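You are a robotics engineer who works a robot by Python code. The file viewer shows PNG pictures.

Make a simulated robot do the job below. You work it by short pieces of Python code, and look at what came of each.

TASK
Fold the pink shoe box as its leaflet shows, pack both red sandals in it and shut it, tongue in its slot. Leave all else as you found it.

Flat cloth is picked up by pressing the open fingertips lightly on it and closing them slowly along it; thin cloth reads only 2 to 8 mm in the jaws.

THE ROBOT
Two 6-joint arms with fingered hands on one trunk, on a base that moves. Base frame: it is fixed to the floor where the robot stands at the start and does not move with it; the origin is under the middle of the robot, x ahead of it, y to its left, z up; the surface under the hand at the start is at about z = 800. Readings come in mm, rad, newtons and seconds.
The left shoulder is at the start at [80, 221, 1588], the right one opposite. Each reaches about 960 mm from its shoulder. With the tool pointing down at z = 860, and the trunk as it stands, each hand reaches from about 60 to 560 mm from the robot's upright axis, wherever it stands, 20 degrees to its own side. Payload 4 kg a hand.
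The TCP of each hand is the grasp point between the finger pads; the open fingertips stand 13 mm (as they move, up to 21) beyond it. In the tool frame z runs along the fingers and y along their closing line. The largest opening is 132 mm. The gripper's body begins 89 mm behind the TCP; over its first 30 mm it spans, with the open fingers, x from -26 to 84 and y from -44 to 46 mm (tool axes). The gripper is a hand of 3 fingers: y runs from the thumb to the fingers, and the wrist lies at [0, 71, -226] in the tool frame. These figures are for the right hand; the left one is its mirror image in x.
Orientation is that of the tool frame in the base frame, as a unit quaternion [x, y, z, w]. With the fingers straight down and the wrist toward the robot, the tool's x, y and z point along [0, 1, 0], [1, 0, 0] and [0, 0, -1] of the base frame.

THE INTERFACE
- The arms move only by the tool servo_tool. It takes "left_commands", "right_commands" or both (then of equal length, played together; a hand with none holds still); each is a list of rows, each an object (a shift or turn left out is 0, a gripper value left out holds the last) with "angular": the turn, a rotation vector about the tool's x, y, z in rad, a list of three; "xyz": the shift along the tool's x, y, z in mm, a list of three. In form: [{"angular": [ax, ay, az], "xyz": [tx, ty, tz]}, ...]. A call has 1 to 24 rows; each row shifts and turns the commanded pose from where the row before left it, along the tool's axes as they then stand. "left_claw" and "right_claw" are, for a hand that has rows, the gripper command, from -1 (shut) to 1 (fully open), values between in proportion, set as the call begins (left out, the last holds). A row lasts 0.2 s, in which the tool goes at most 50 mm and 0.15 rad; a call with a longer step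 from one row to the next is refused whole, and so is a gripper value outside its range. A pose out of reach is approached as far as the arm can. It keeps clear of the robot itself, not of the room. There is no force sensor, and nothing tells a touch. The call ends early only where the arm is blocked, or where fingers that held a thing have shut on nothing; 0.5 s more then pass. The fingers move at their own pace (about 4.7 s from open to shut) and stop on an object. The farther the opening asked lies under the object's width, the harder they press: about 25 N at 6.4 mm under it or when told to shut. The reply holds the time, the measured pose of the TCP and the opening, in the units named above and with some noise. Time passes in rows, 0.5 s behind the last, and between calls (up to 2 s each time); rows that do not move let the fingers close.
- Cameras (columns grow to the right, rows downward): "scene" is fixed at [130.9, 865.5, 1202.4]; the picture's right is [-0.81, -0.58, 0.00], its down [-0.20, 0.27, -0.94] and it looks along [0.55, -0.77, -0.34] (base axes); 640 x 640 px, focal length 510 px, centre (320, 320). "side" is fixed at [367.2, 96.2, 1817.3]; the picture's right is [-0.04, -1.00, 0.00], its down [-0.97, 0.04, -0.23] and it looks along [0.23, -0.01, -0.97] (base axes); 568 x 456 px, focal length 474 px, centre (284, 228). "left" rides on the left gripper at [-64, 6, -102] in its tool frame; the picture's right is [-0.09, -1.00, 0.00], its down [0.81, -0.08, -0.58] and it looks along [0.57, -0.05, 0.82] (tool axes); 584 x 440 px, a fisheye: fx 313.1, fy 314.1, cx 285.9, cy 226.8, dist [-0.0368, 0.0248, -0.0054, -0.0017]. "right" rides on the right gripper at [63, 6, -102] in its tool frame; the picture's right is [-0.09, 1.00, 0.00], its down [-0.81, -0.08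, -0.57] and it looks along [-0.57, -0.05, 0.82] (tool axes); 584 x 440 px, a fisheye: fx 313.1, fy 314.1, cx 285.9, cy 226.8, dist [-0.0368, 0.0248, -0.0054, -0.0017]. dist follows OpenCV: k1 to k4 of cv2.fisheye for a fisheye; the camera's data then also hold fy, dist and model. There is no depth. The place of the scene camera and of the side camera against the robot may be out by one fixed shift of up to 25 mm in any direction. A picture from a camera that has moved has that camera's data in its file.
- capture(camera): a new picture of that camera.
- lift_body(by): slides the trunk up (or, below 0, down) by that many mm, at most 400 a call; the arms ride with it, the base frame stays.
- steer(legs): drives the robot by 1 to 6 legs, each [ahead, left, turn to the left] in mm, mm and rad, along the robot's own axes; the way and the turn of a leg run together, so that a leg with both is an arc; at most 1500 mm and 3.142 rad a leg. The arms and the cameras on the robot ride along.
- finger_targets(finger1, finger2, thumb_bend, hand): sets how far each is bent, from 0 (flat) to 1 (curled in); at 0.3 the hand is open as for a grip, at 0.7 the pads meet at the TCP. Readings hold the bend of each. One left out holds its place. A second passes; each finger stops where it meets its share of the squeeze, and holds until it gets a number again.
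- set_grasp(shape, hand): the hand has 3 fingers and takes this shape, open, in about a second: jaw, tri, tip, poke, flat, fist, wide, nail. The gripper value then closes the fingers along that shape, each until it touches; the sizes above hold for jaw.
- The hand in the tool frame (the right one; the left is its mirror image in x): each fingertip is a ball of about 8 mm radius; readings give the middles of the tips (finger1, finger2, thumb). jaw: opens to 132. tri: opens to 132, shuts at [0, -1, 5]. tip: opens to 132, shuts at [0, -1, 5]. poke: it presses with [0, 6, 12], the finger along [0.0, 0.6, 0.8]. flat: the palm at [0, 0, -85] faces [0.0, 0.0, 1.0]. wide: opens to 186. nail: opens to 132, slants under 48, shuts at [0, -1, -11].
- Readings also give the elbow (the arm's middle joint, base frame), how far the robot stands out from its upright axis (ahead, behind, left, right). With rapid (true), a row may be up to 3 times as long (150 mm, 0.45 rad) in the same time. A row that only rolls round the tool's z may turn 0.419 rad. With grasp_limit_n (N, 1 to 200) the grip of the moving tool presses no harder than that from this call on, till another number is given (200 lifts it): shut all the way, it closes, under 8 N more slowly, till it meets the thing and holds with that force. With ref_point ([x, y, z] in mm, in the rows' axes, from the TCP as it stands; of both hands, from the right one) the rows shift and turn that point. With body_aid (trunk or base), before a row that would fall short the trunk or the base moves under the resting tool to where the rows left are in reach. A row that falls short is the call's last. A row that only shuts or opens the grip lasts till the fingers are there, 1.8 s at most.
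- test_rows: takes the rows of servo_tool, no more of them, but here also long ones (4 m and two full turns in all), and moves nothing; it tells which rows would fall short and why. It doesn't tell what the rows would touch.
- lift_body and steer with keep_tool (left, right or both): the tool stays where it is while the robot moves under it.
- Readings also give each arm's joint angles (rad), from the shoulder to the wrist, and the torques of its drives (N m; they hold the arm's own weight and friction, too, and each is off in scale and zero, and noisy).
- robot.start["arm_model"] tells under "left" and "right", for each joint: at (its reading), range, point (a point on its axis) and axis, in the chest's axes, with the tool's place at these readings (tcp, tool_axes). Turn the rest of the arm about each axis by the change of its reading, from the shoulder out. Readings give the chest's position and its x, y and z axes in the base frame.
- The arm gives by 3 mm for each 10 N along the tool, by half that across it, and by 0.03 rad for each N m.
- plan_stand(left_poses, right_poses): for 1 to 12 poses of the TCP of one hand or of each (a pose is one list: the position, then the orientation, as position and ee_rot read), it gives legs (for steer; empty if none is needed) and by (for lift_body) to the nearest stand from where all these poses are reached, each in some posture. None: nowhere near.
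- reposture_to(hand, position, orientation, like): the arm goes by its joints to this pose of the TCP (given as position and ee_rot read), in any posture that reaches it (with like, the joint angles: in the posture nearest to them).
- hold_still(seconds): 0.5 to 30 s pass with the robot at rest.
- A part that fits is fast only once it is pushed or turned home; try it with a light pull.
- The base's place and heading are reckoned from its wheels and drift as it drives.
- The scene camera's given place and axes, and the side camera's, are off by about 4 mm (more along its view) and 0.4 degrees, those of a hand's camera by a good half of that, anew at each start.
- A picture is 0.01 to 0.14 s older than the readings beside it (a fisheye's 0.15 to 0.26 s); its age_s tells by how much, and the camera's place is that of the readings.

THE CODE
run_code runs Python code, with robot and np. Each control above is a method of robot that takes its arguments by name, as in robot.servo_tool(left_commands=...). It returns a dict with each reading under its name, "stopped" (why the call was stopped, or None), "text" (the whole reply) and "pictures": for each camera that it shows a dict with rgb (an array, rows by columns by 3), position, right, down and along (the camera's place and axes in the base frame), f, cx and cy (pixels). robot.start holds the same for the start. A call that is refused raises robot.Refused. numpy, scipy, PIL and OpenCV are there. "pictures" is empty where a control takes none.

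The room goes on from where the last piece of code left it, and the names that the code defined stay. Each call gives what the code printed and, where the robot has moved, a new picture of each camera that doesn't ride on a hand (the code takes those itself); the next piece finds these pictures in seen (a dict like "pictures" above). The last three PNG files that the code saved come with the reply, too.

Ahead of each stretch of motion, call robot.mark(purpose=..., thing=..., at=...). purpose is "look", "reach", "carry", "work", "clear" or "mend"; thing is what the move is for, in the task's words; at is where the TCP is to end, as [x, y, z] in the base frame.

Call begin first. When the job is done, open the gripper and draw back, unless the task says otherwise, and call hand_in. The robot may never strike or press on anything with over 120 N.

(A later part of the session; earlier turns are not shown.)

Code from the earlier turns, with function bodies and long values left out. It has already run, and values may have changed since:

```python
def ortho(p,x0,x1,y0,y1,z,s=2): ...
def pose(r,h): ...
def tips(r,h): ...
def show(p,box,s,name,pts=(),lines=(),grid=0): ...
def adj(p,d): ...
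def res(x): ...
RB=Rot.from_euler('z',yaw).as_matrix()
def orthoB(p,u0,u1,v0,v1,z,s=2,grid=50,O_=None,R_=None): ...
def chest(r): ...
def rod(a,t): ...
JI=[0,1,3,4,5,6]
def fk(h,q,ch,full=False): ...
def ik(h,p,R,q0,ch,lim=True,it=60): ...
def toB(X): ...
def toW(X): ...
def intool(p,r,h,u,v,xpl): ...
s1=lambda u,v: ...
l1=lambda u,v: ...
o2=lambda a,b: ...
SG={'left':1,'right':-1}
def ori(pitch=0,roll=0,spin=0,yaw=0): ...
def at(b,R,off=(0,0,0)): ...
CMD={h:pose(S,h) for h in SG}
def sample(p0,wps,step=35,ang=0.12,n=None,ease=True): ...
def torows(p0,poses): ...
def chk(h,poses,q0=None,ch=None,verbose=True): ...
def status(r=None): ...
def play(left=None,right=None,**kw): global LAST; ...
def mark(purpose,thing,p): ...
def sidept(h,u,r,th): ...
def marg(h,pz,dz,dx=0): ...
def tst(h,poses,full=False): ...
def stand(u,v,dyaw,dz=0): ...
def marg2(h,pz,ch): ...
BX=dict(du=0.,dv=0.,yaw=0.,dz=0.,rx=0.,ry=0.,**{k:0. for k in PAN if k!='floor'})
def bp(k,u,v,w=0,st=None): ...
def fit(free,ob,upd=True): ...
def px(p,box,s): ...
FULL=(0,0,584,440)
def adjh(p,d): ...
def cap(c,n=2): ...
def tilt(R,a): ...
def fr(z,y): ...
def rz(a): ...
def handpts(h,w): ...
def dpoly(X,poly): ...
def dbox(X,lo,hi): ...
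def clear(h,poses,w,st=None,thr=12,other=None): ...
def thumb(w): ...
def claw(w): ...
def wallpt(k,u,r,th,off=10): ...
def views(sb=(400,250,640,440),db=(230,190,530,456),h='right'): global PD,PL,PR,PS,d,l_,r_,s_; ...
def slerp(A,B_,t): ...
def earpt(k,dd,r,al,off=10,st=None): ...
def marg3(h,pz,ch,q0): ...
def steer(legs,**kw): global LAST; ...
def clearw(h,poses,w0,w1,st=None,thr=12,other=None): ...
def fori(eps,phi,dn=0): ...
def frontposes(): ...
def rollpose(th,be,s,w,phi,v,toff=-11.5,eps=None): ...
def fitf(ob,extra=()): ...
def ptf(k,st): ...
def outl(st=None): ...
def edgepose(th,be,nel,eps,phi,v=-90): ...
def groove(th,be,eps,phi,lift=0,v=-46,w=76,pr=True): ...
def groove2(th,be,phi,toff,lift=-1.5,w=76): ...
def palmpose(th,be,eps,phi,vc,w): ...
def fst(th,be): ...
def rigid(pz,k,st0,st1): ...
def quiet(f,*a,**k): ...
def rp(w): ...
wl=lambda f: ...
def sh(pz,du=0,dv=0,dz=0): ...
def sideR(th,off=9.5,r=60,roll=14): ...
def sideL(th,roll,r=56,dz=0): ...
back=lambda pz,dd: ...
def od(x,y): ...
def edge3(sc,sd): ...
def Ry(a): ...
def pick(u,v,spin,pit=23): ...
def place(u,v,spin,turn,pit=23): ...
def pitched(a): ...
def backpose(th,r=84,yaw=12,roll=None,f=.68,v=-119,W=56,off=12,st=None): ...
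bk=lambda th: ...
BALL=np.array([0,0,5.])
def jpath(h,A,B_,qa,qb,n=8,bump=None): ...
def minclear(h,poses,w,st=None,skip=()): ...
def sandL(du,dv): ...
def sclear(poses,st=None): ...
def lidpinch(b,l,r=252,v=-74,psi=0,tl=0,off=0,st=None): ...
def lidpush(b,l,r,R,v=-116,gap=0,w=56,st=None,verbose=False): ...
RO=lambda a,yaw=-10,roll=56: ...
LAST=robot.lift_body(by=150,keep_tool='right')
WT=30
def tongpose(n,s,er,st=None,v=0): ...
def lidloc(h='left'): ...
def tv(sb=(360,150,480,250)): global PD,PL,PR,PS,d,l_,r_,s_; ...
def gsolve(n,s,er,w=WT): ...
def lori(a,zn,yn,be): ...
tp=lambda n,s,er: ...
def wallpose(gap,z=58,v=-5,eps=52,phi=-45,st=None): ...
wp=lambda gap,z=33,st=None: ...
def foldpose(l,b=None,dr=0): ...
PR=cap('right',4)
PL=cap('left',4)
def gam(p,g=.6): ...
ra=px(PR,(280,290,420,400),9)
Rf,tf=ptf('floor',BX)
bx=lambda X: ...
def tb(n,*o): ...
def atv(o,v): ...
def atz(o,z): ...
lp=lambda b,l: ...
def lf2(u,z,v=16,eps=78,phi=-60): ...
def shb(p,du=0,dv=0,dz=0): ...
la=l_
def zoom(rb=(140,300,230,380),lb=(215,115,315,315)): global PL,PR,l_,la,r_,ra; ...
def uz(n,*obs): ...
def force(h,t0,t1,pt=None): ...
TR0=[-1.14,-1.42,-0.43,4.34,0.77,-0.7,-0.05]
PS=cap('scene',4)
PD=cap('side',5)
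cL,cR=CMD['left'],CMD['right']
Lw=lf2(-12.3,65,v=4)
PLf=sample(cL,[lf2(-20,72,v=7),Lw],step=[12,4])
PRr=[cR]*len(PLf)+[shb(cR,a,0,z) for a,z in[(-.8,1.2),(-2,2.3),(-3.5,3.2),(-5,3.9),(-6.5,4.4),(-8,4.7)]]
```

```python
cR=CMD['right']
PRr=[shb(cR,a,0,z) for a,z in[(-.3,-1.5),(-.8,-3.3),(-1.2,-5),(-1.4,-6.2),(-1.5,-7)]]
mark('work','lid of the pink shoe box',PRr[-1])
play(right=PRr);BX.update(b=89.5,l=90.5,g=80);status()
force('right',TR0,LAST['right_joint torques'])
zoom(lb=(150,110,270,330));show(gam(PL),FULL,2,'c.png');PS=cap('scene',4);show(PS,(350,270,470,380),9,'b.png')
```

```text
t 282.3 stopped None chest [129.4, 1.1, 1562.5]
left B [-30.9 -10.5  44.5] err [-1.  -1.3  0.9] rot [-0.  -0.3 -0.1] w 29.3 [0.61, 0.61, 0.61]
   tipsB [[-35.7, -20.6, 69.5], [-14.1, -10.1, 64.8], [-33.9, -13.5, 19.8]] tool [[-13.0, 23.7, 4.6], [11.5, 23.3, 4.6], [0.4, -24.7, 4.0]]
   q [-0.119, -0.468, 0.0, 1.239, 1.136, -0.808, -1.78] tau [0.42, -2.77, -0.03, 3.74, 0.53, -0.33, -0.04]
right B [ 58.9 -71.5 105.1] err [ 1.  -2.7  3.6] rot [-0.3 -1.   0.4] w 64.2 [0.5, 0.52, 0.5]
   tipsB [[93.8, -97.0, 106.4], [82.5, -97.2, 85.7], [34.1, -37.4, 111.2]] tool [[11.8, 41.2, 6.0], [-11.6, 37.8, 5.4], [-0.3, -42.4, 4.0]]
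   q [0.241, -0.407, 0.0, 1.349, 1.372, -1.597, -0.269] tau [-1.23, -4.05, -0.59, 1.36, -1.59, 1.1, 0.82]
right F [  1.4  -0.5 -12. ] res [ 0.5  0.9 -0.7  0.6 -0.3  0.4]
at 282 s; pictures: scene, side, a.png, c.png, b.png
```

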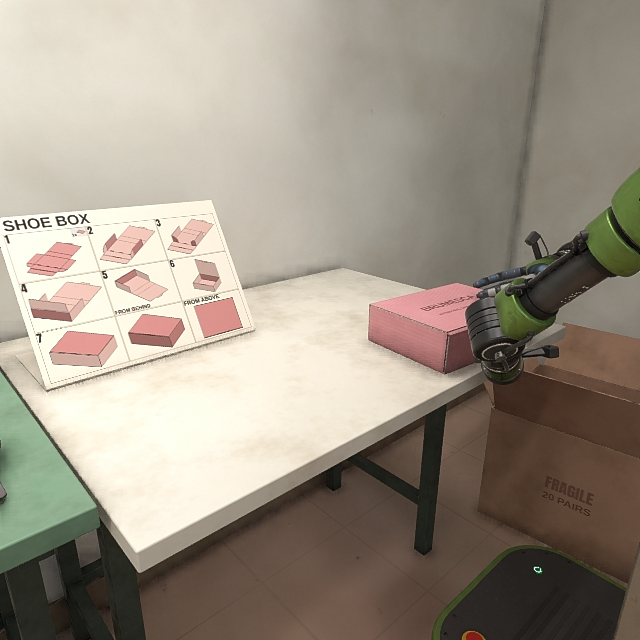

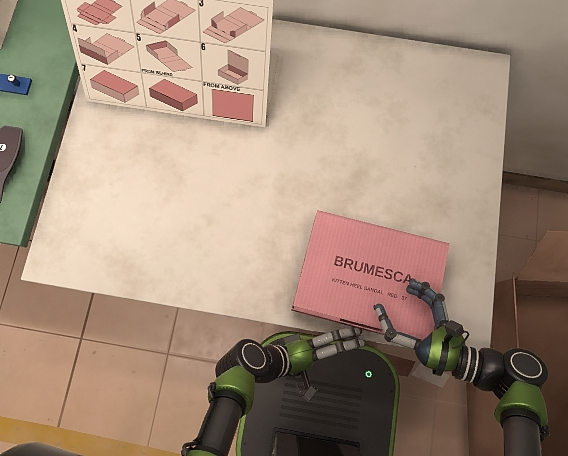

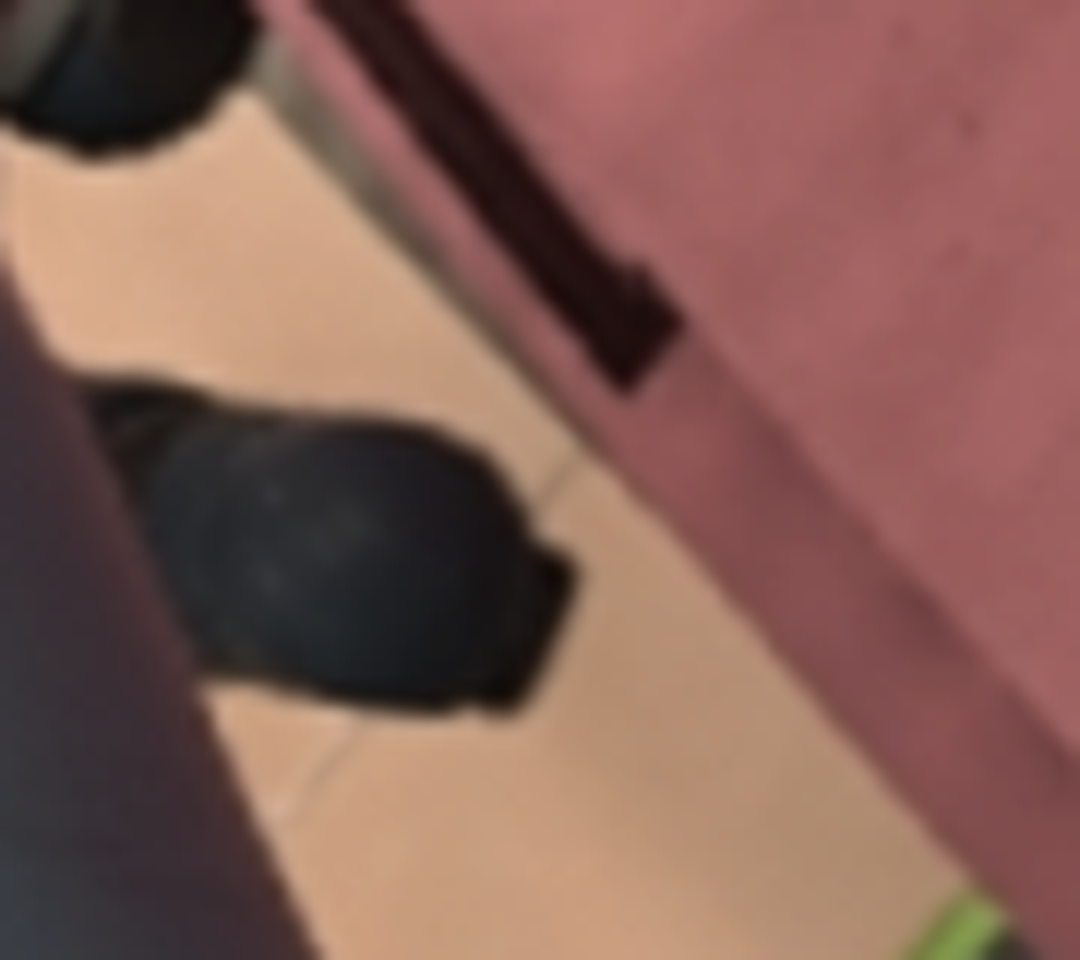

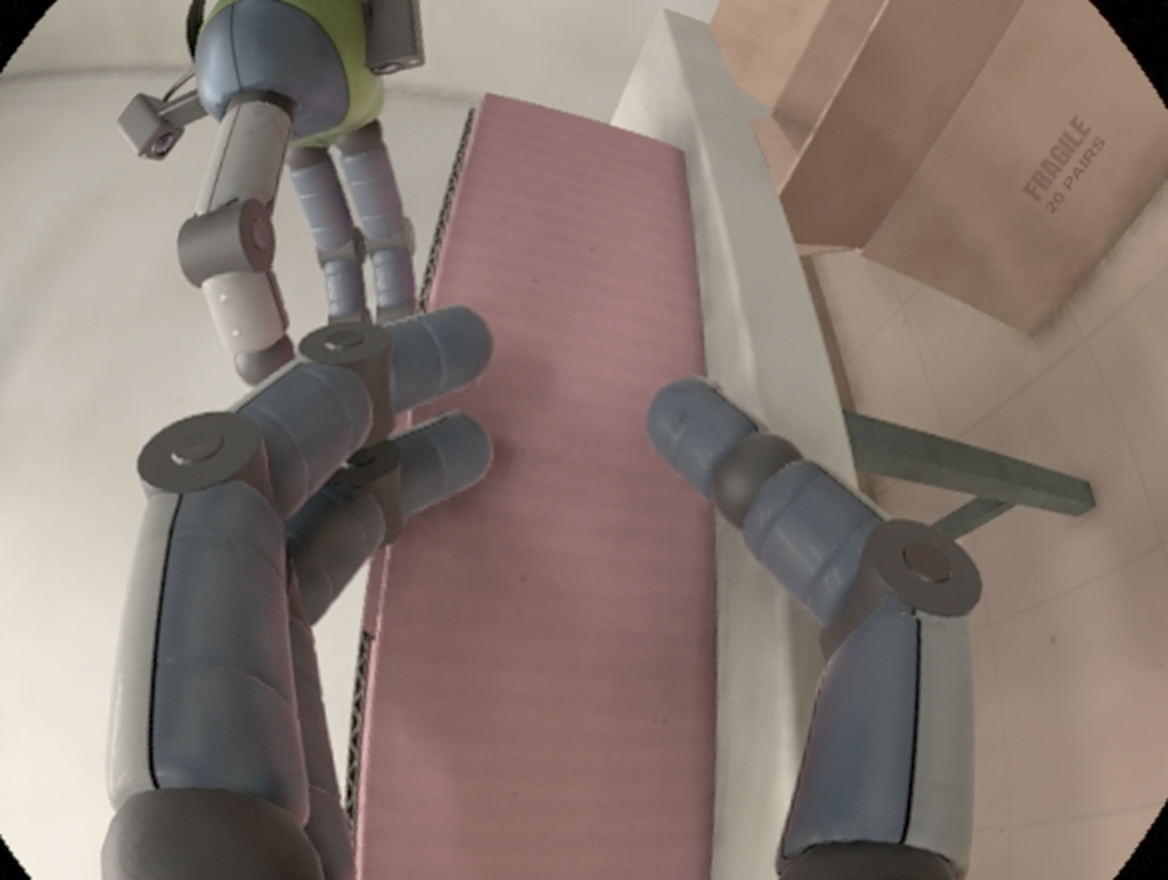

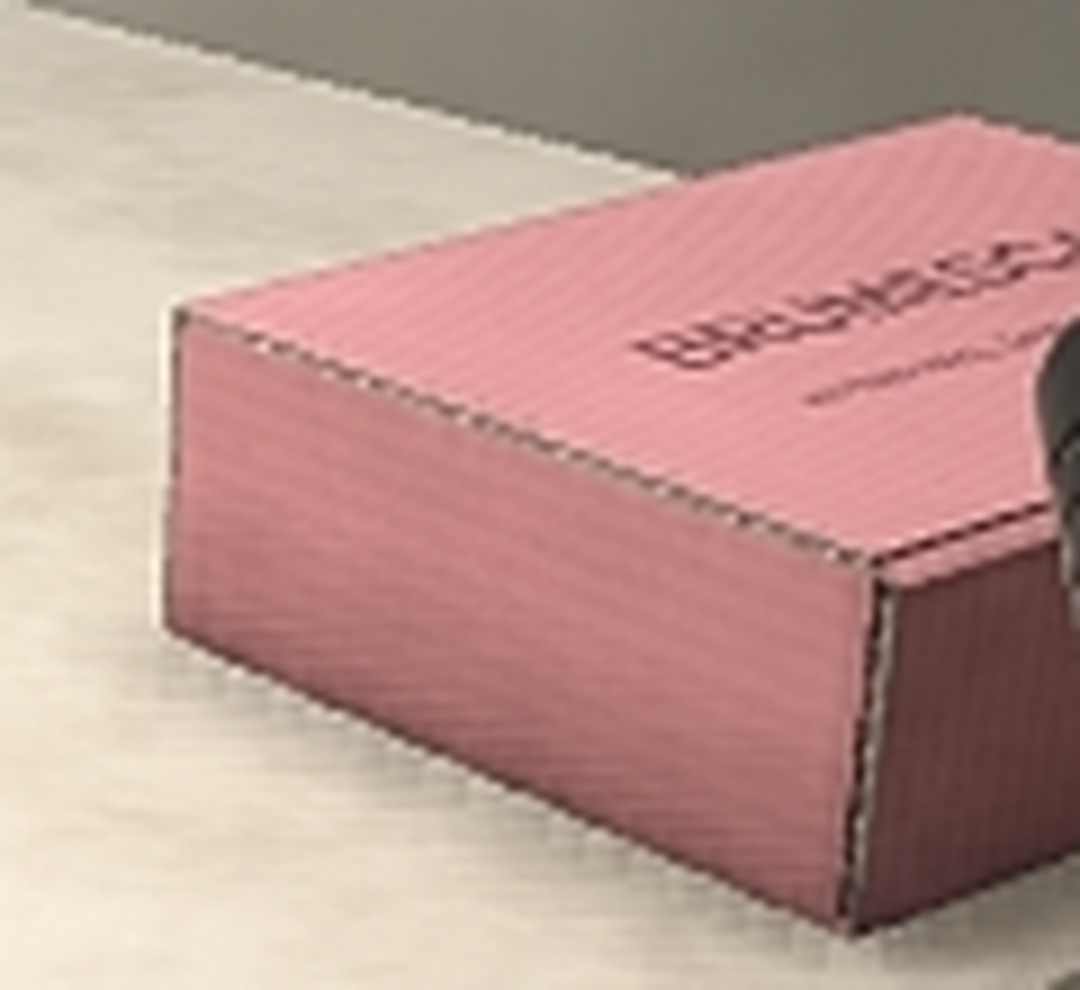

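```python
cL,cR=CMD['left'],CMD['right']
PRr=[shb(cR,0,0,z) for z in(1.5,3.5,6,9,11.5)]
PLf=[shb(cL,-a,a*.3,a*.6) for a in(1,3,7,12,16)]
mark('clear','pink shoe box',PRr[-1])
play(left=PLf,right=PRr);status()
zoom(lb=(150,110,270,330));show(gam(PL),FULL,2,'c.png');PS=cap('scene',4);show(PS,(350,270,470,380),9,'b.png')
```

```text
t 283.9 stopped None chest [130.0, 0.7, 1561.9]
left B [-46.7  -3.2  54.3] err [-1.2 -0.2  1.1] rot [ 0.1 -0.2  0.1] w 29.3 [0.61, 0.61, 0.61]
   tipsB [[-51.5, -13.3, 79.3], [-29.9, -2.8, 74.6], [-49.7, -6.2, 29.6]] tool [[-13.0, 23.7, 4.6], [11.5, 23.3, 4.6], [0.4, -24.7, 4.0]]
   q [-0.047, -0.522, 0.0, 1.304, 1.096, -0.855, -1.798] tau [0.53, -4.37, -0.72, 3.9, 0.55, -0.37, -0.13]
right B [ 55.9 -69.8 112.3] err [-2.1 -1.  -0.7] rot [ 0.  -0.1  0.4] w 65.9 [0.5, 0.49, 0.5]
   tipsB [[90.8, -95.3, 112.9], [82.7, -98.0, 91.4], [31.2, -35.8, 119.0]] tool [[11.8, 41.2, 6.0], [-11.4, 42.2, 6.3], [-0.3, -42.4, 4.0]]
   q [0.243, -0.426, 0.0, 1.395, 1.374, -1.607, -0.227] tau [-1.26, -0.82, -0.58, 5.5, 1.31, -0.73, -0.2]
at 284 s; pictures: scene, side, a.png, c.png, b.png
```

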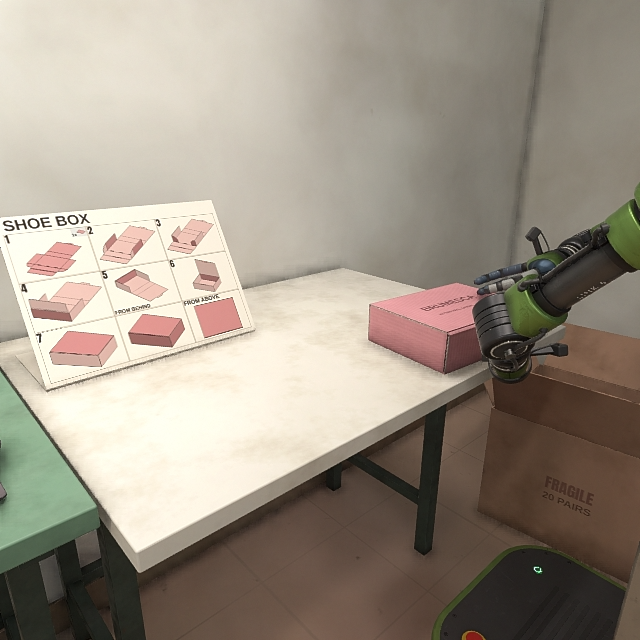

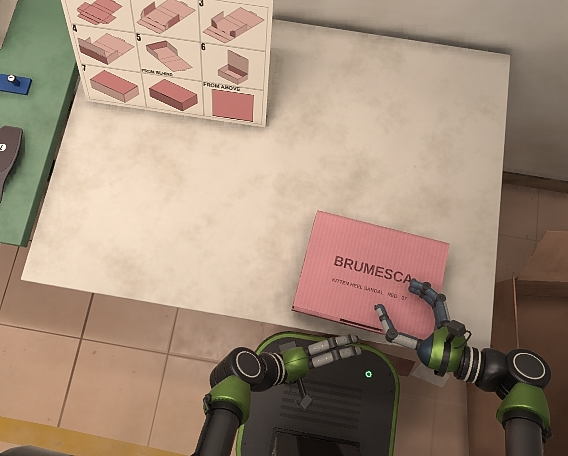

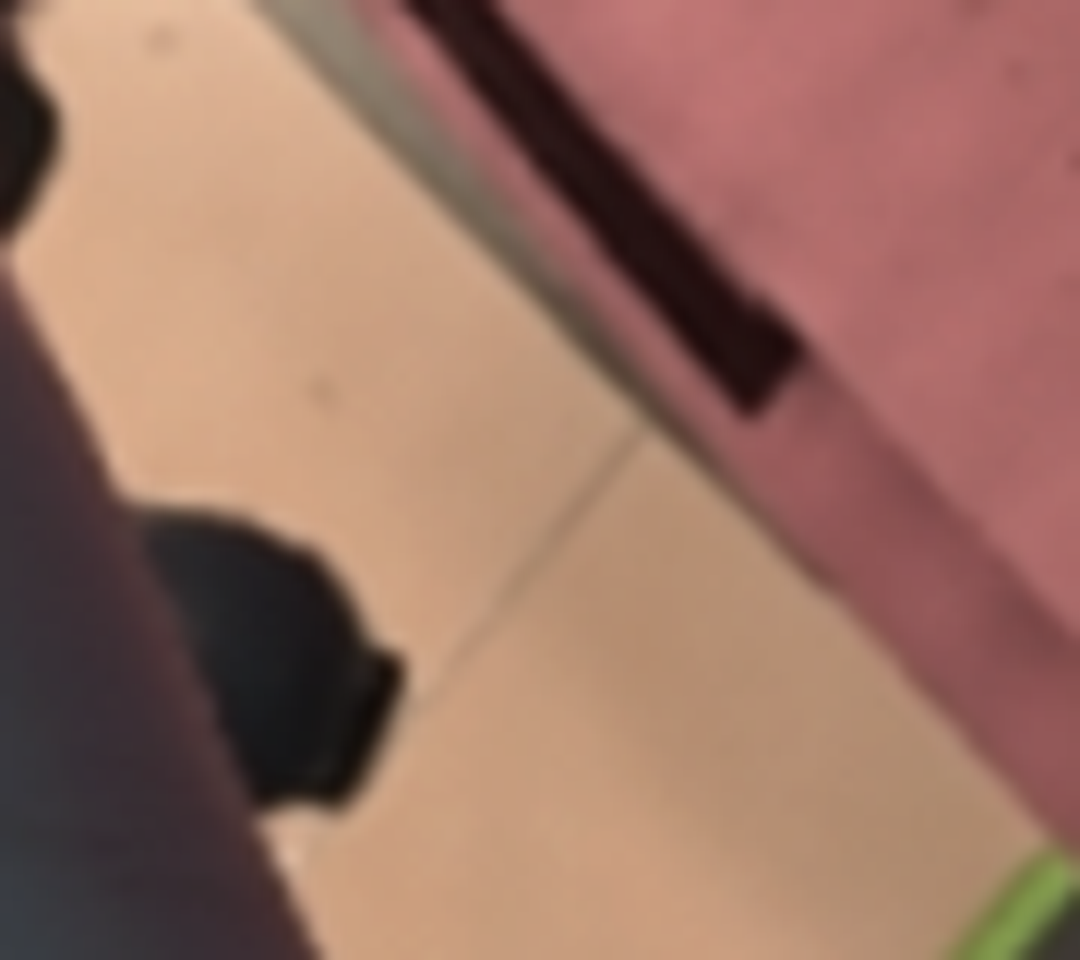

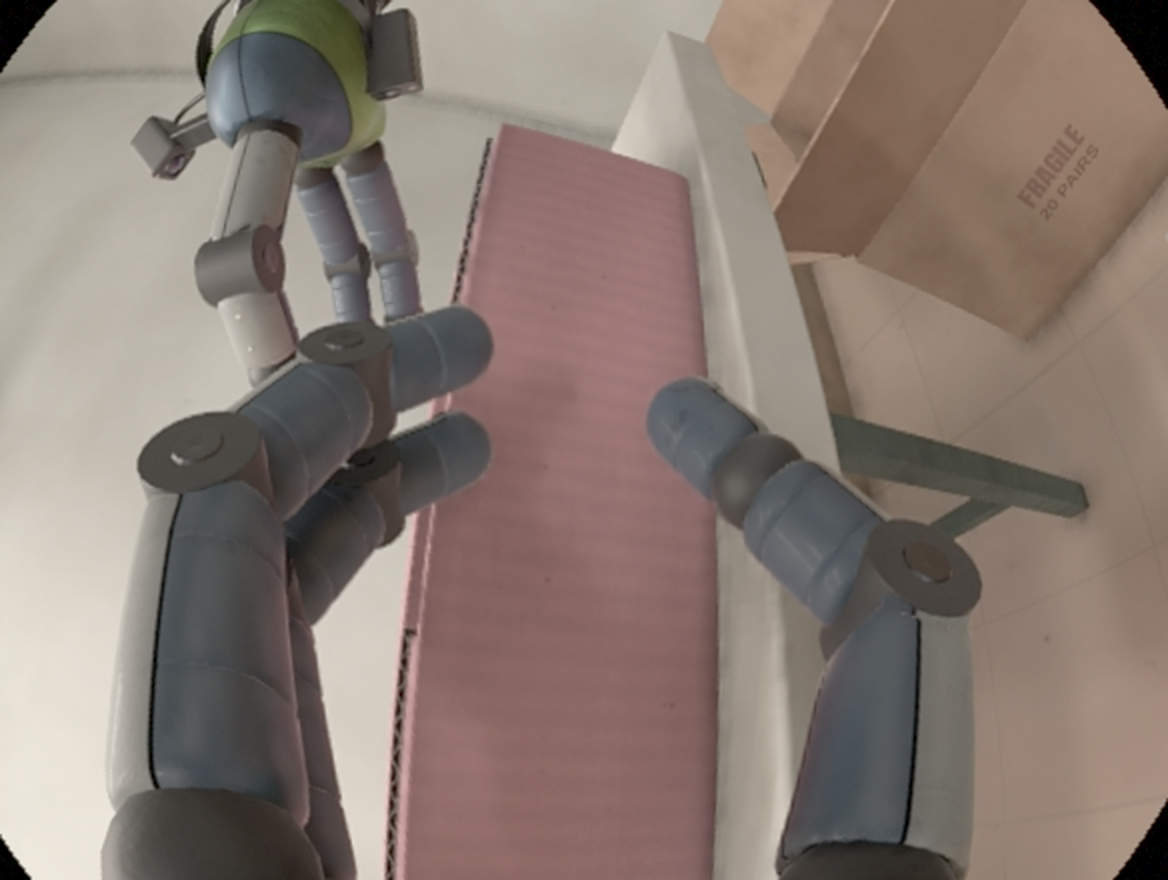

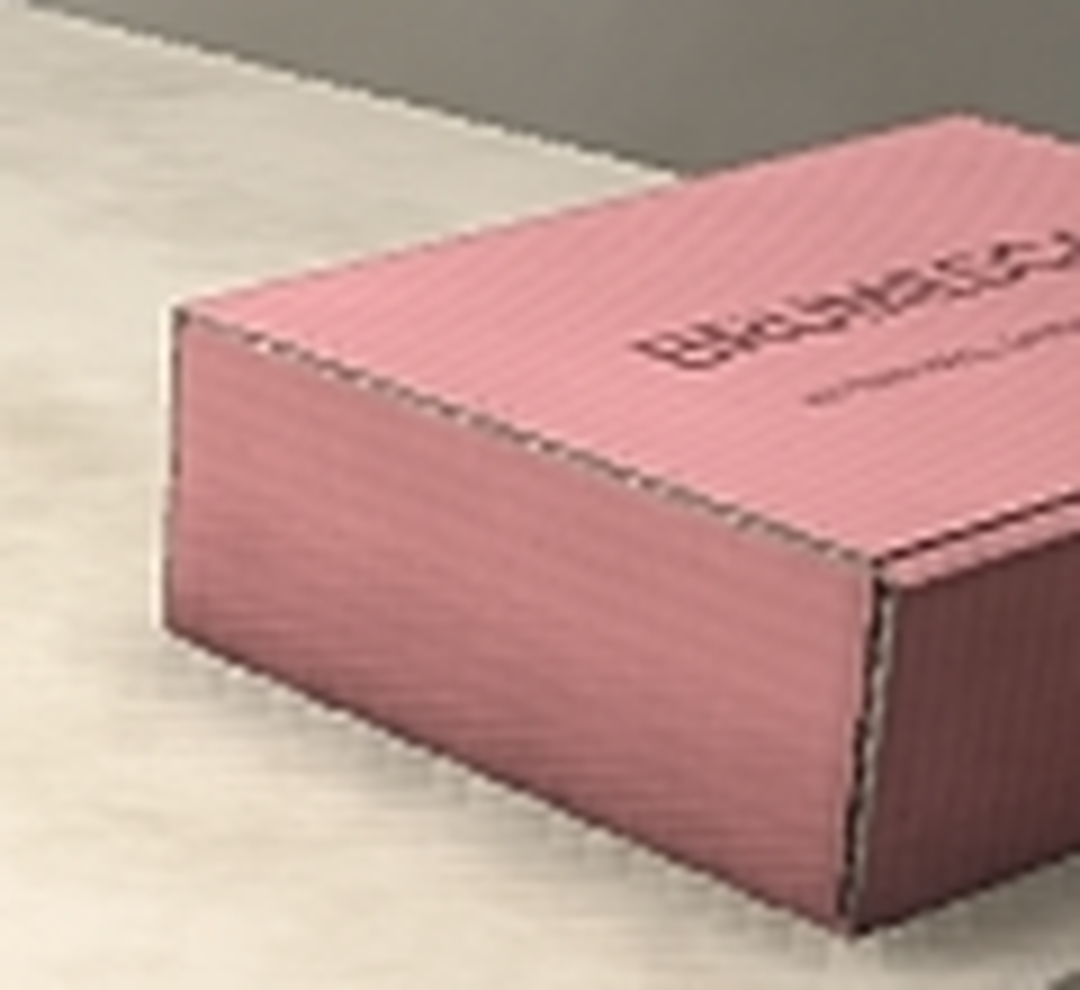

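```python
cL,cR=CMD['left'],CMD['right']
PLf=sample(cL,[shb(cL,-8,30,70),shb(cL,40,200,200)],step=[22,32])
PRr=sample(cR,[shb(cR,0,-20,50),shb(cR,10,-190,130)],n=len(PLf))
print(tst('left',PLf),tst('right',PRr));clear('left',PLf[:4],50,thr=15);clear('left',PLf[4:],132,thr=30,other=(PRr[4:],132));clear('right',PRr[1:],100,thr=15)
assert tst('left',PLf)==tst('right',PRr)=='every row is in reach'
mark('clear','pink shoe box',PRr[-1])
play(left=PLf,right=PRr,left_claw=1,right_claw=1)
S1=cap('scene',4)
LAST=robot.hold_still(seconds=8);status()
PS=cap('scene',4);PR=cap('right',2);PL=cap('left',2)
print('change',np.abs(PS['rgb'][280:375,365:545].astype(float)-S1['rgb'][280:375,365:545]).mean())
show(PS,(350,260,570,390),6,'a.png');show(PR,FULL,2,'b.png');show(PL,FULL,2,'c.png')
```

```text
left hand would fall short: row 4, 5, 6, 7, 8, 9, 10, 11, 12 (row 4: the arm would meet the robot's body; short by 21.0 mm and 0.0 rad; the last pose is in reach with the trunk moved by -600.0 mm; with body_aid the robot looks for a place from which the rows are in reach) right hand would fall short: row 3, 4, 5, 6, 7, 8, 9, 10, 11, 12 (row 3: the arm would meet the robot's body; short by 13.0 mm and 0.0 rad; the last pose is in reach with the trunk moved by -600.0 mm; with body_aid the robot looks for a place from which the rows are in reach)
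left {}
left {}
right {}
Traceback (most recent call last):
  File "code168", line 5, in <module>
    assert tst('left',PLf)==tst('right',PRr)=='every row is in reach'
           ^^^^^^^^^^^^^^^^^^^^^^^^^^^^^^^^^^^^^^^^^^^^^^^^^^^^^^^^^^
AssertionError
at 284 s; pictures: scene, side
```

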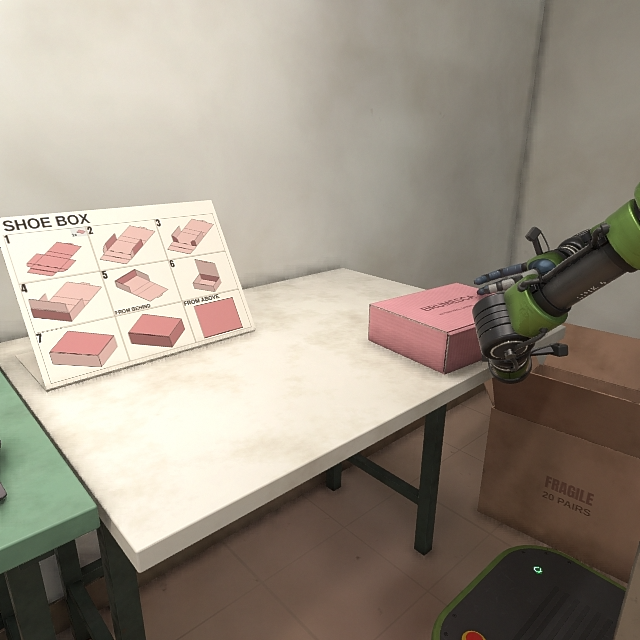

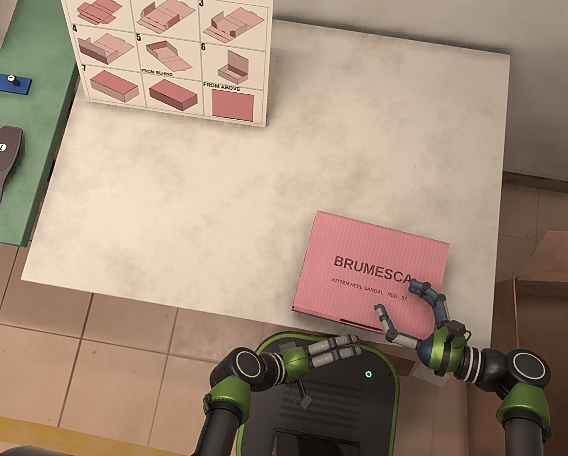

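```python
for W in([(0,60,20),(5,160,70),(60,250,160)],[(0,80,15),(10,190,60),(70,270,150)],[(-5,100,20),(0,200,55),(60,290,150)]):
    P=sample(cL,[shb(cL,*w) for w in W],step=32);print(W,len(P),tst('left',P)[:110]);print([round(minclear('left',[p],min(132,30+5.6*(i+2)))) for i,p in enumerate(P)])
for W in([(25,-25,30),(80,-170,120)],[(15,-40,25),(50,-190,90)],[(40,-20,30),(110,-170,120)]):
    P=sample(cR,[shb(cR,*w) for w in W],n=12);print(W,tst('right',P)[:110],marg3('right',P[-1],chest(LAST),LAST['right_joint angles']));print([round(minclear('right',[p],min(132,66+5.6*(i+2)))) for i,p in enumerate(P)])
```

```text
[(0, 60, 20), (5, 160, 70), (60, 250, 160)] 11 left hand would fall short: row 2, 3, 4, 5, 6, 7, 8, 9, 10, 11 (row 2: the arm would meet the robot's body; sh
[15, 21, 31, 37, 36, 40, 53, 72, 95, 120, 132]
[(0, 80, 15), (10, 190, 60), (70, 270, 150)] 12 left hand would fall short: row 2, 3, 4, 5, 6, 7, 8, 9, 10, 11, 12 (row 2: the arm would meet the robot's body
[14, 17, 22, 30, 36, 43, 54, 66, 84, 103, 125, 135]
[(-5, 100, 20), (0, 200, 55), (60, 290, 150)] 13 left hand would fall short: row 2, 3, 4, 5, 6, 7, 8, 9, 10, 11, 12, 13 (row 2: the arm would meet the robot's 
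[15, 19, 25, 32, 37, 41, 47, 55, 67, 83, 102, 122, 132]
[(25, -25, 30), (80, -170, 120)] right hand would fall short: row 8, 9, 10, 11, 12 (row 8: joint 5 at its end (1 is at the shoulder); short by   0.79 -0.21 -2.22  0.09/547 
[11, 24, 36, 47, 59, 73, 90, 107, 126, 146, 156, 161]
[(15, -40, 25), (50, -190, 90)] right hand would fall short: row 6, 7, 8, 9, 10, 11, 12 (row 6: joint 5 at its end (1 is at the shoulder); sho  0.92 -0.21 -2.30 -0.07/568 
[10, 19, 28, 37, 50, 66, 85, 104, 112, 121, 131, 137]
[(40, -20, 30), (110, -170, 120)] right hand would fall short: row 9, 10, 11, 12 (row 9: joint 5 at its end (1 is at the shoulder); short by 9.0  0.73 -0.15 -2.16  0.12/560 
[11, 23, 34, 45, 55, 68, 83, 101, 120, 142, 155, 161]
at 284 s; pictures: scene, side
```

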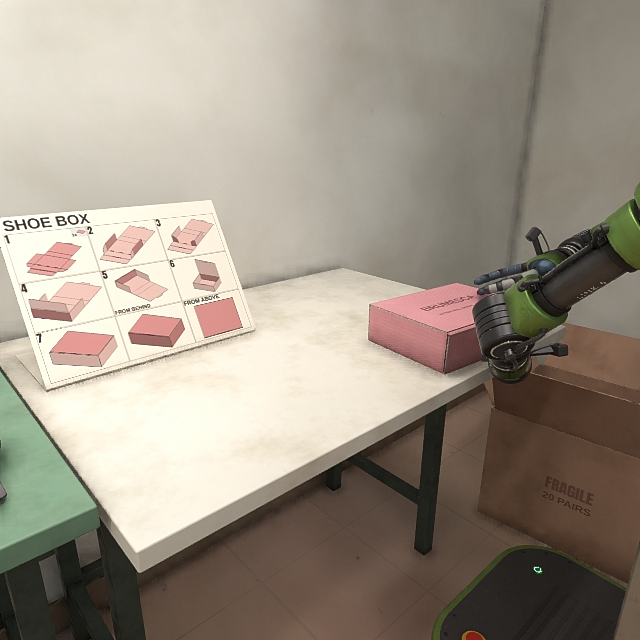

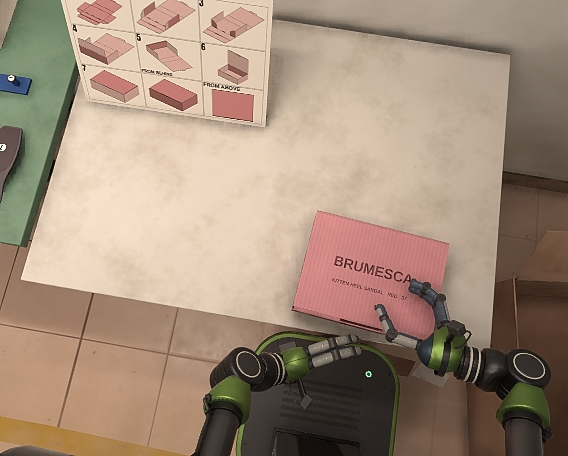

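```python
CL=[[lf2(-32,125,10,74,-42),at((40,70,240),fori(68,-25),BALL),at((90,170,260),fori(65,-20),BALL)],
    [lf2(-30,120,5,70,-40),at((60,110,250),fori(65,-20),BALL)]]
okL=okR=None
for W in CL:
    P=sample(cL,W,step=32);t_=tst('left',P);print(len(P),t_[:130]);print([round(minclear('left',[p],min(132,30+5.6*(i+2)))) for i,p in enumerate(P)])
    if t_=='every row is in reach' and okL is None:okL=P
for w,yw in(((90,-140,130),-28),((110,-110,130),-20)):
    e=shb(cR,*w);P=sample(cR,[shb(cR,22,-18,30),(e[0],rz(yw)@e[1])],n=12);t_=tst('right',P);print(t_[:130],marg3('right',P[-1],chest(LAST),LAST['right_joint angles']));print([round(minclear('right',[p],min(132,66+5.6*(i+2)))) for i,p in enumerate(P)])
    if t_=='every row is in reach' and okR is None:okR=P
if okL and okR:clear('left',okL,90,thr=0,other=(okR,110))
```

```text
13 left hand would fall short: row 3, 11, 12, 13 (row 3: the arm can't take that pose from this posture; short by 17.0 mm and 0.105 r
[18, 32, 41, 41, 44, 58, 76, 94, 105, 111, 116, 123, 127]
12 left hand would fall short: row 3, 4 (row 3: the arm can't take that pose from this posture; short by 5.0 mm and 0.035 rad; anothe
[16, 24, 37, 44, 43, 42, 44, 50, 61, 78, 99, 108]
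right hand would fall short: row 4, 5, 6, 7, 8, 9, 10, 11, 12 (row 4: the arm would meet the robot's body; short by 6.0 mm and 0.0  0.66 -0.53 -1.61  0.17/484 
[12, 25, 38, 50, 62, 75, 91, 108, 126, 145, 164, 169]
right hand would fall short: row 5, 6, 7, 8, 9, 10, 11, 12 (row 5: the arm would meet the robot's body; short by 12.0 mm and 0.017  0.52 -0.44 -1.61  0.21/497 
[11, 24, 37, 48, 60, 72, 85, 99, 115, 130, 146, 154]
at 284 s; pictures: scene, side
```

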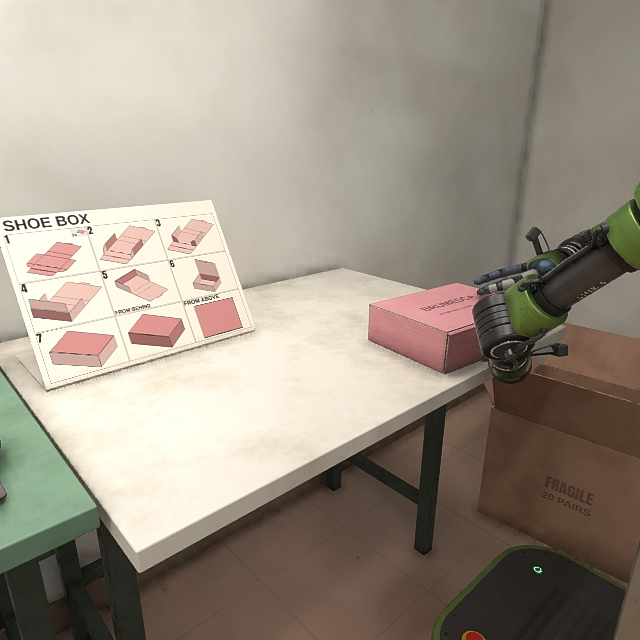

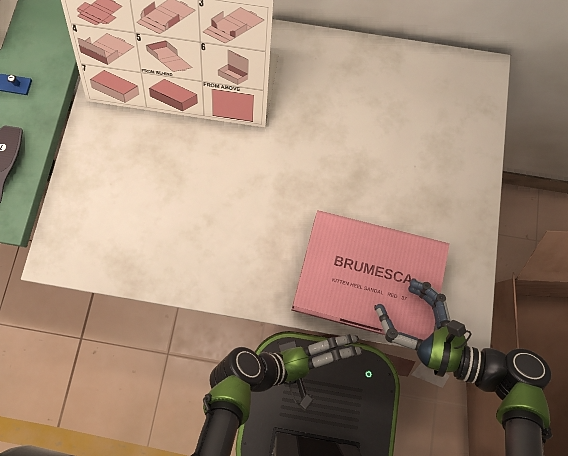

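```python
print({k:(LAST[k],robot.start.get(k)) for k in LAST if any(s in k for s in('stand','base','out','chest pos'))})
PRr=sample(cR,[shb(cR,25,-25,30),shb(cR,65,-85,80)],n=7)
t_=tst('right',PRr);print(t_,[round(minclear('left',[cL],w)) for w in(30,60,90,132)])
assert t_=='every row is in reach'
mark('clear','pink shoe box',sh(PRr[-1],-125,0,0))
play(left=[cL]*7,right=PRr,left_claw=1,right_claw=1)
LAST=robot.steer(legs=[[-125,0,0]]);print(LAST['stopped'])
S1=cap('scene',4)
LAST=robot.hold_still(seconds=6)
for h in SG:CMD[h]=pose(LAST,h)
status()
PS=cap('scene',4);PR=cap('right',2);PL=cap('left',2)
print('change',np.abs(PS['rgb'][280:375,365:520].astype(float)-S1['rgb'][280:375,365:520]).mean())
show(PS,(350,260,570,390),6,'a.png');show(PR,FULL,2,'b.png');show(PL,FULL,2,'c.png')
```

```text
{"left joints allow a turn about the tool's z of": ([0.349, -1.745], None), "right joints allow a turn about the tool's z of": ([1.571, -4.189], None), 'stands out': ([366.0, 290.0, 296.0, 308.0], [679.0, 290.0, 302.0, 334.0]), 'chest position': ([130.0, 0.7, 1561.9], [6.0, -0.8, 1587.5])}
every row is in reach [14, 15, 20, 24]
None
t 293.5 stopped None chest [9.4, 26.9, 1561.3]
left B [-170.1   -3.7   52.9] err [0. 0. 0.] rot [0. 0. 0.] w 131.6 [0.3, 0.3, 0.3]
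   tipsB [[-163.8, -14.6, 127.1], [-141.9, -4.2, 122.4], [-184.3, -6.7, -20.6]] tool [[-12.2, 74.1, 4.9], [12.4, 73.8, 5.1], [-0.9, -74.8, 4.3]]
   q [-0.047, -0.522, 0.0, 1.302, 1.098, -0.855, -1.798] tau [0.12, -3.51, -0.37, 3.17, 0.64, -0.29, -0.1]
right B [  -9.3 -160.6  191.8] err [0. 0. 0.] rot [0. 0. 0.] w 131.9 [0.3, 0.3, 0.25]
   tipsB [[45.6, -211.0, 186.5], [35.8, -213.5, 164.7], [-53.8, -102.3, 205.1]] tool [[11.9, 73.6, 4.7], [-12.2, 73.5, 4.1], [0.3, -74.4, 4.7]]
   q [0.569, -0.332, 0.0, 1.607, 1.281, -1.969, 0.0] tau [-1.2, 2.46, -0.57, 6.02, 1.3, -0.57, -0.24]
change 0.5370684776457272
at 293 s; pictures: scene, side, a.png, b.png, c.png
```

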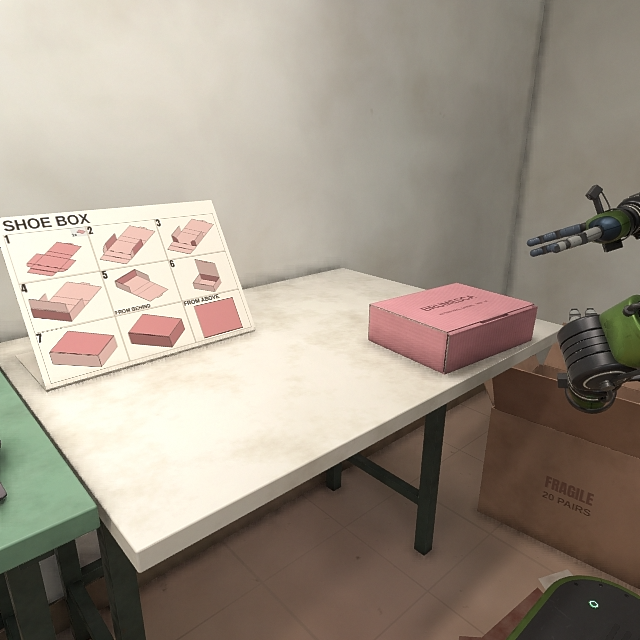

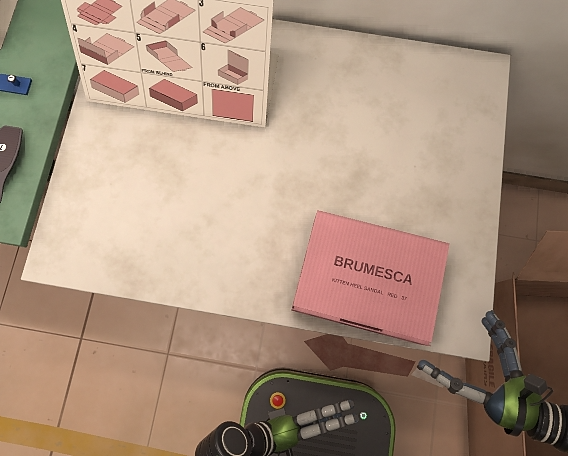

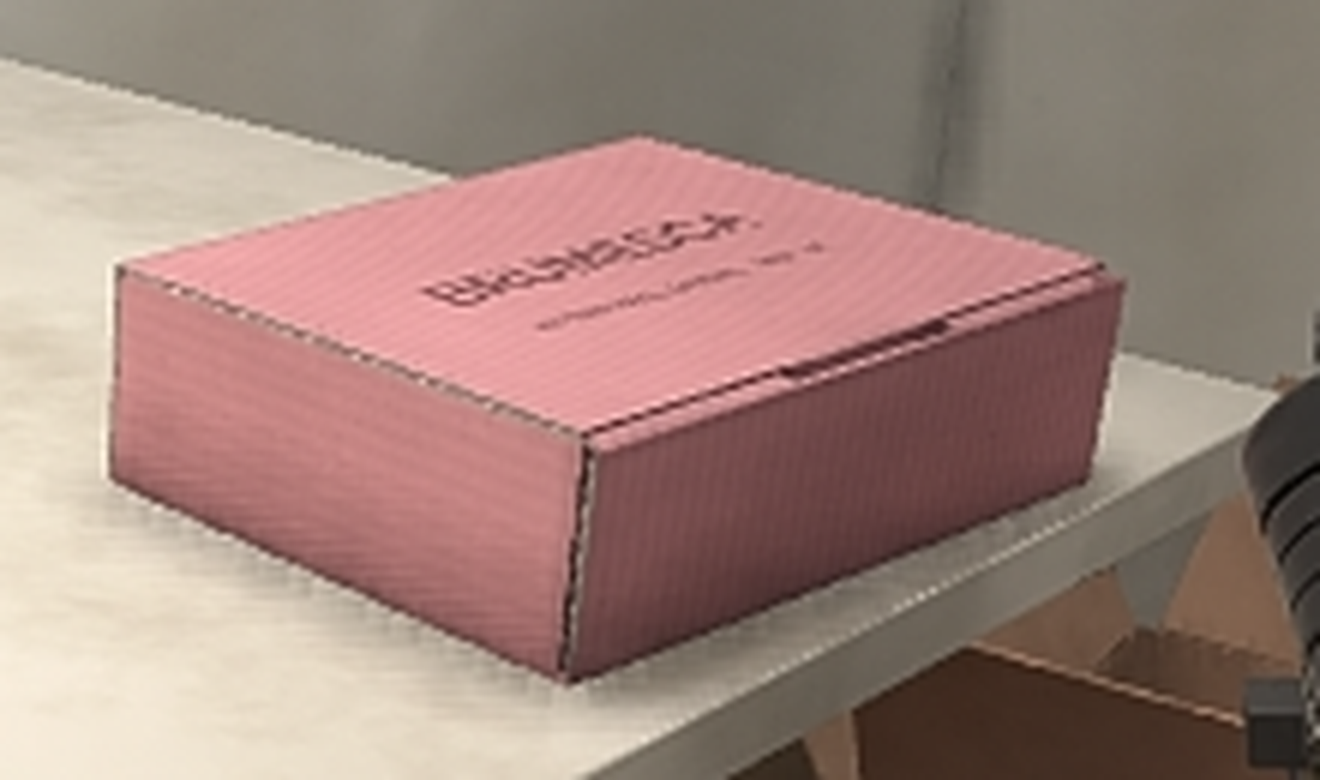

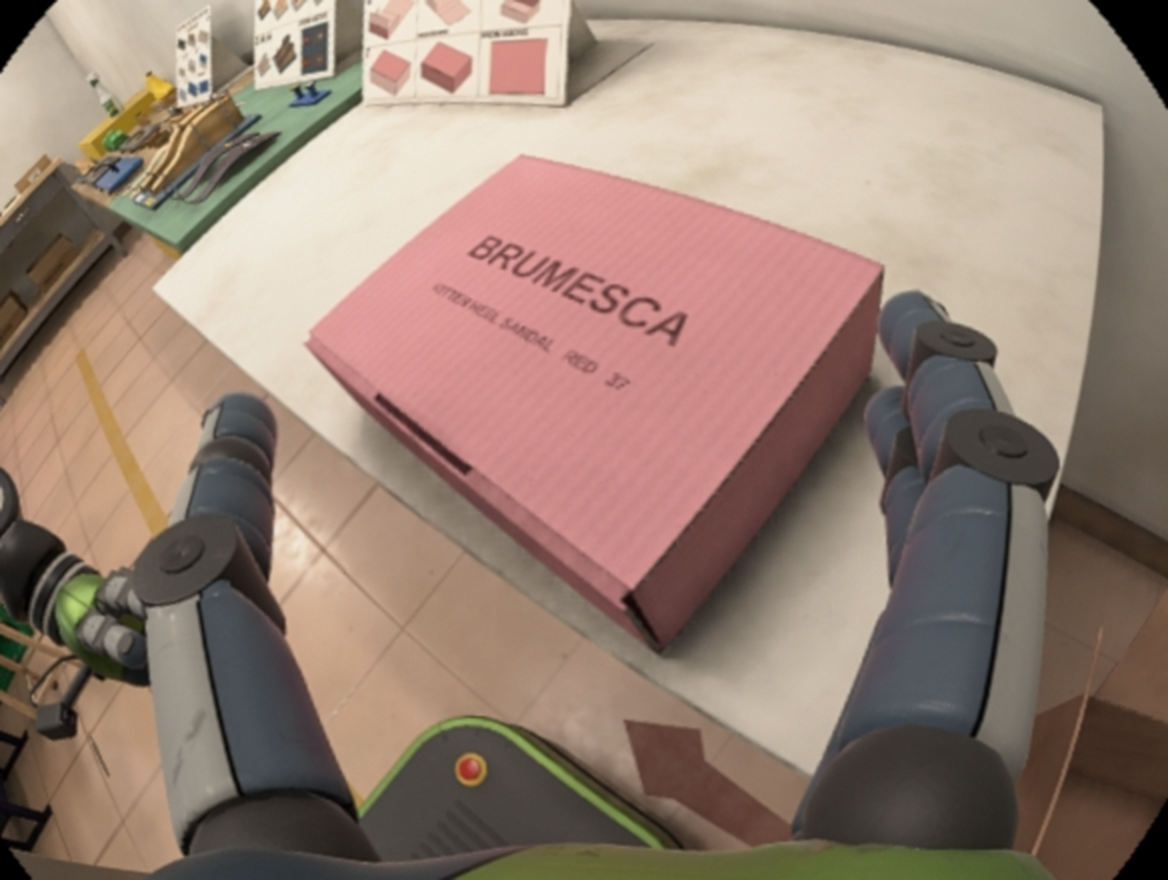

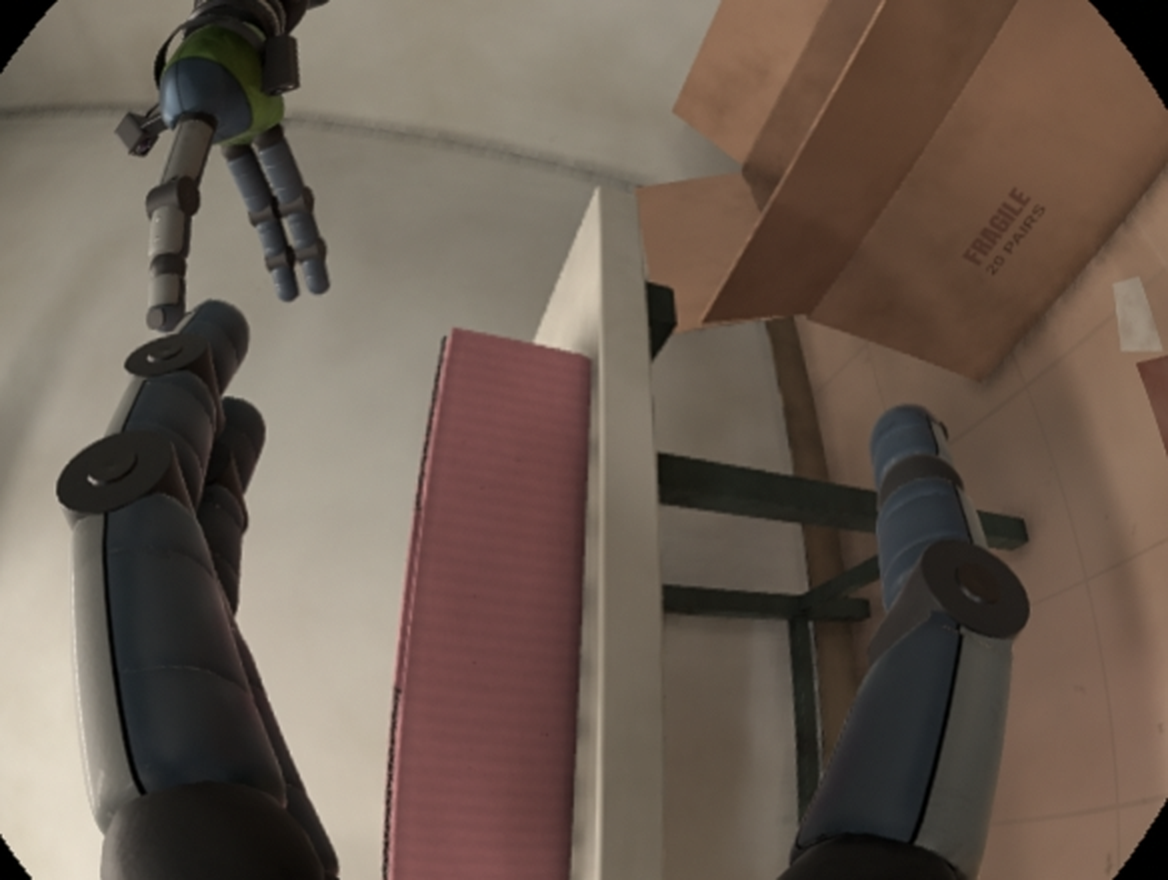

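Request:
hand_in()

```text
Handed in.
```

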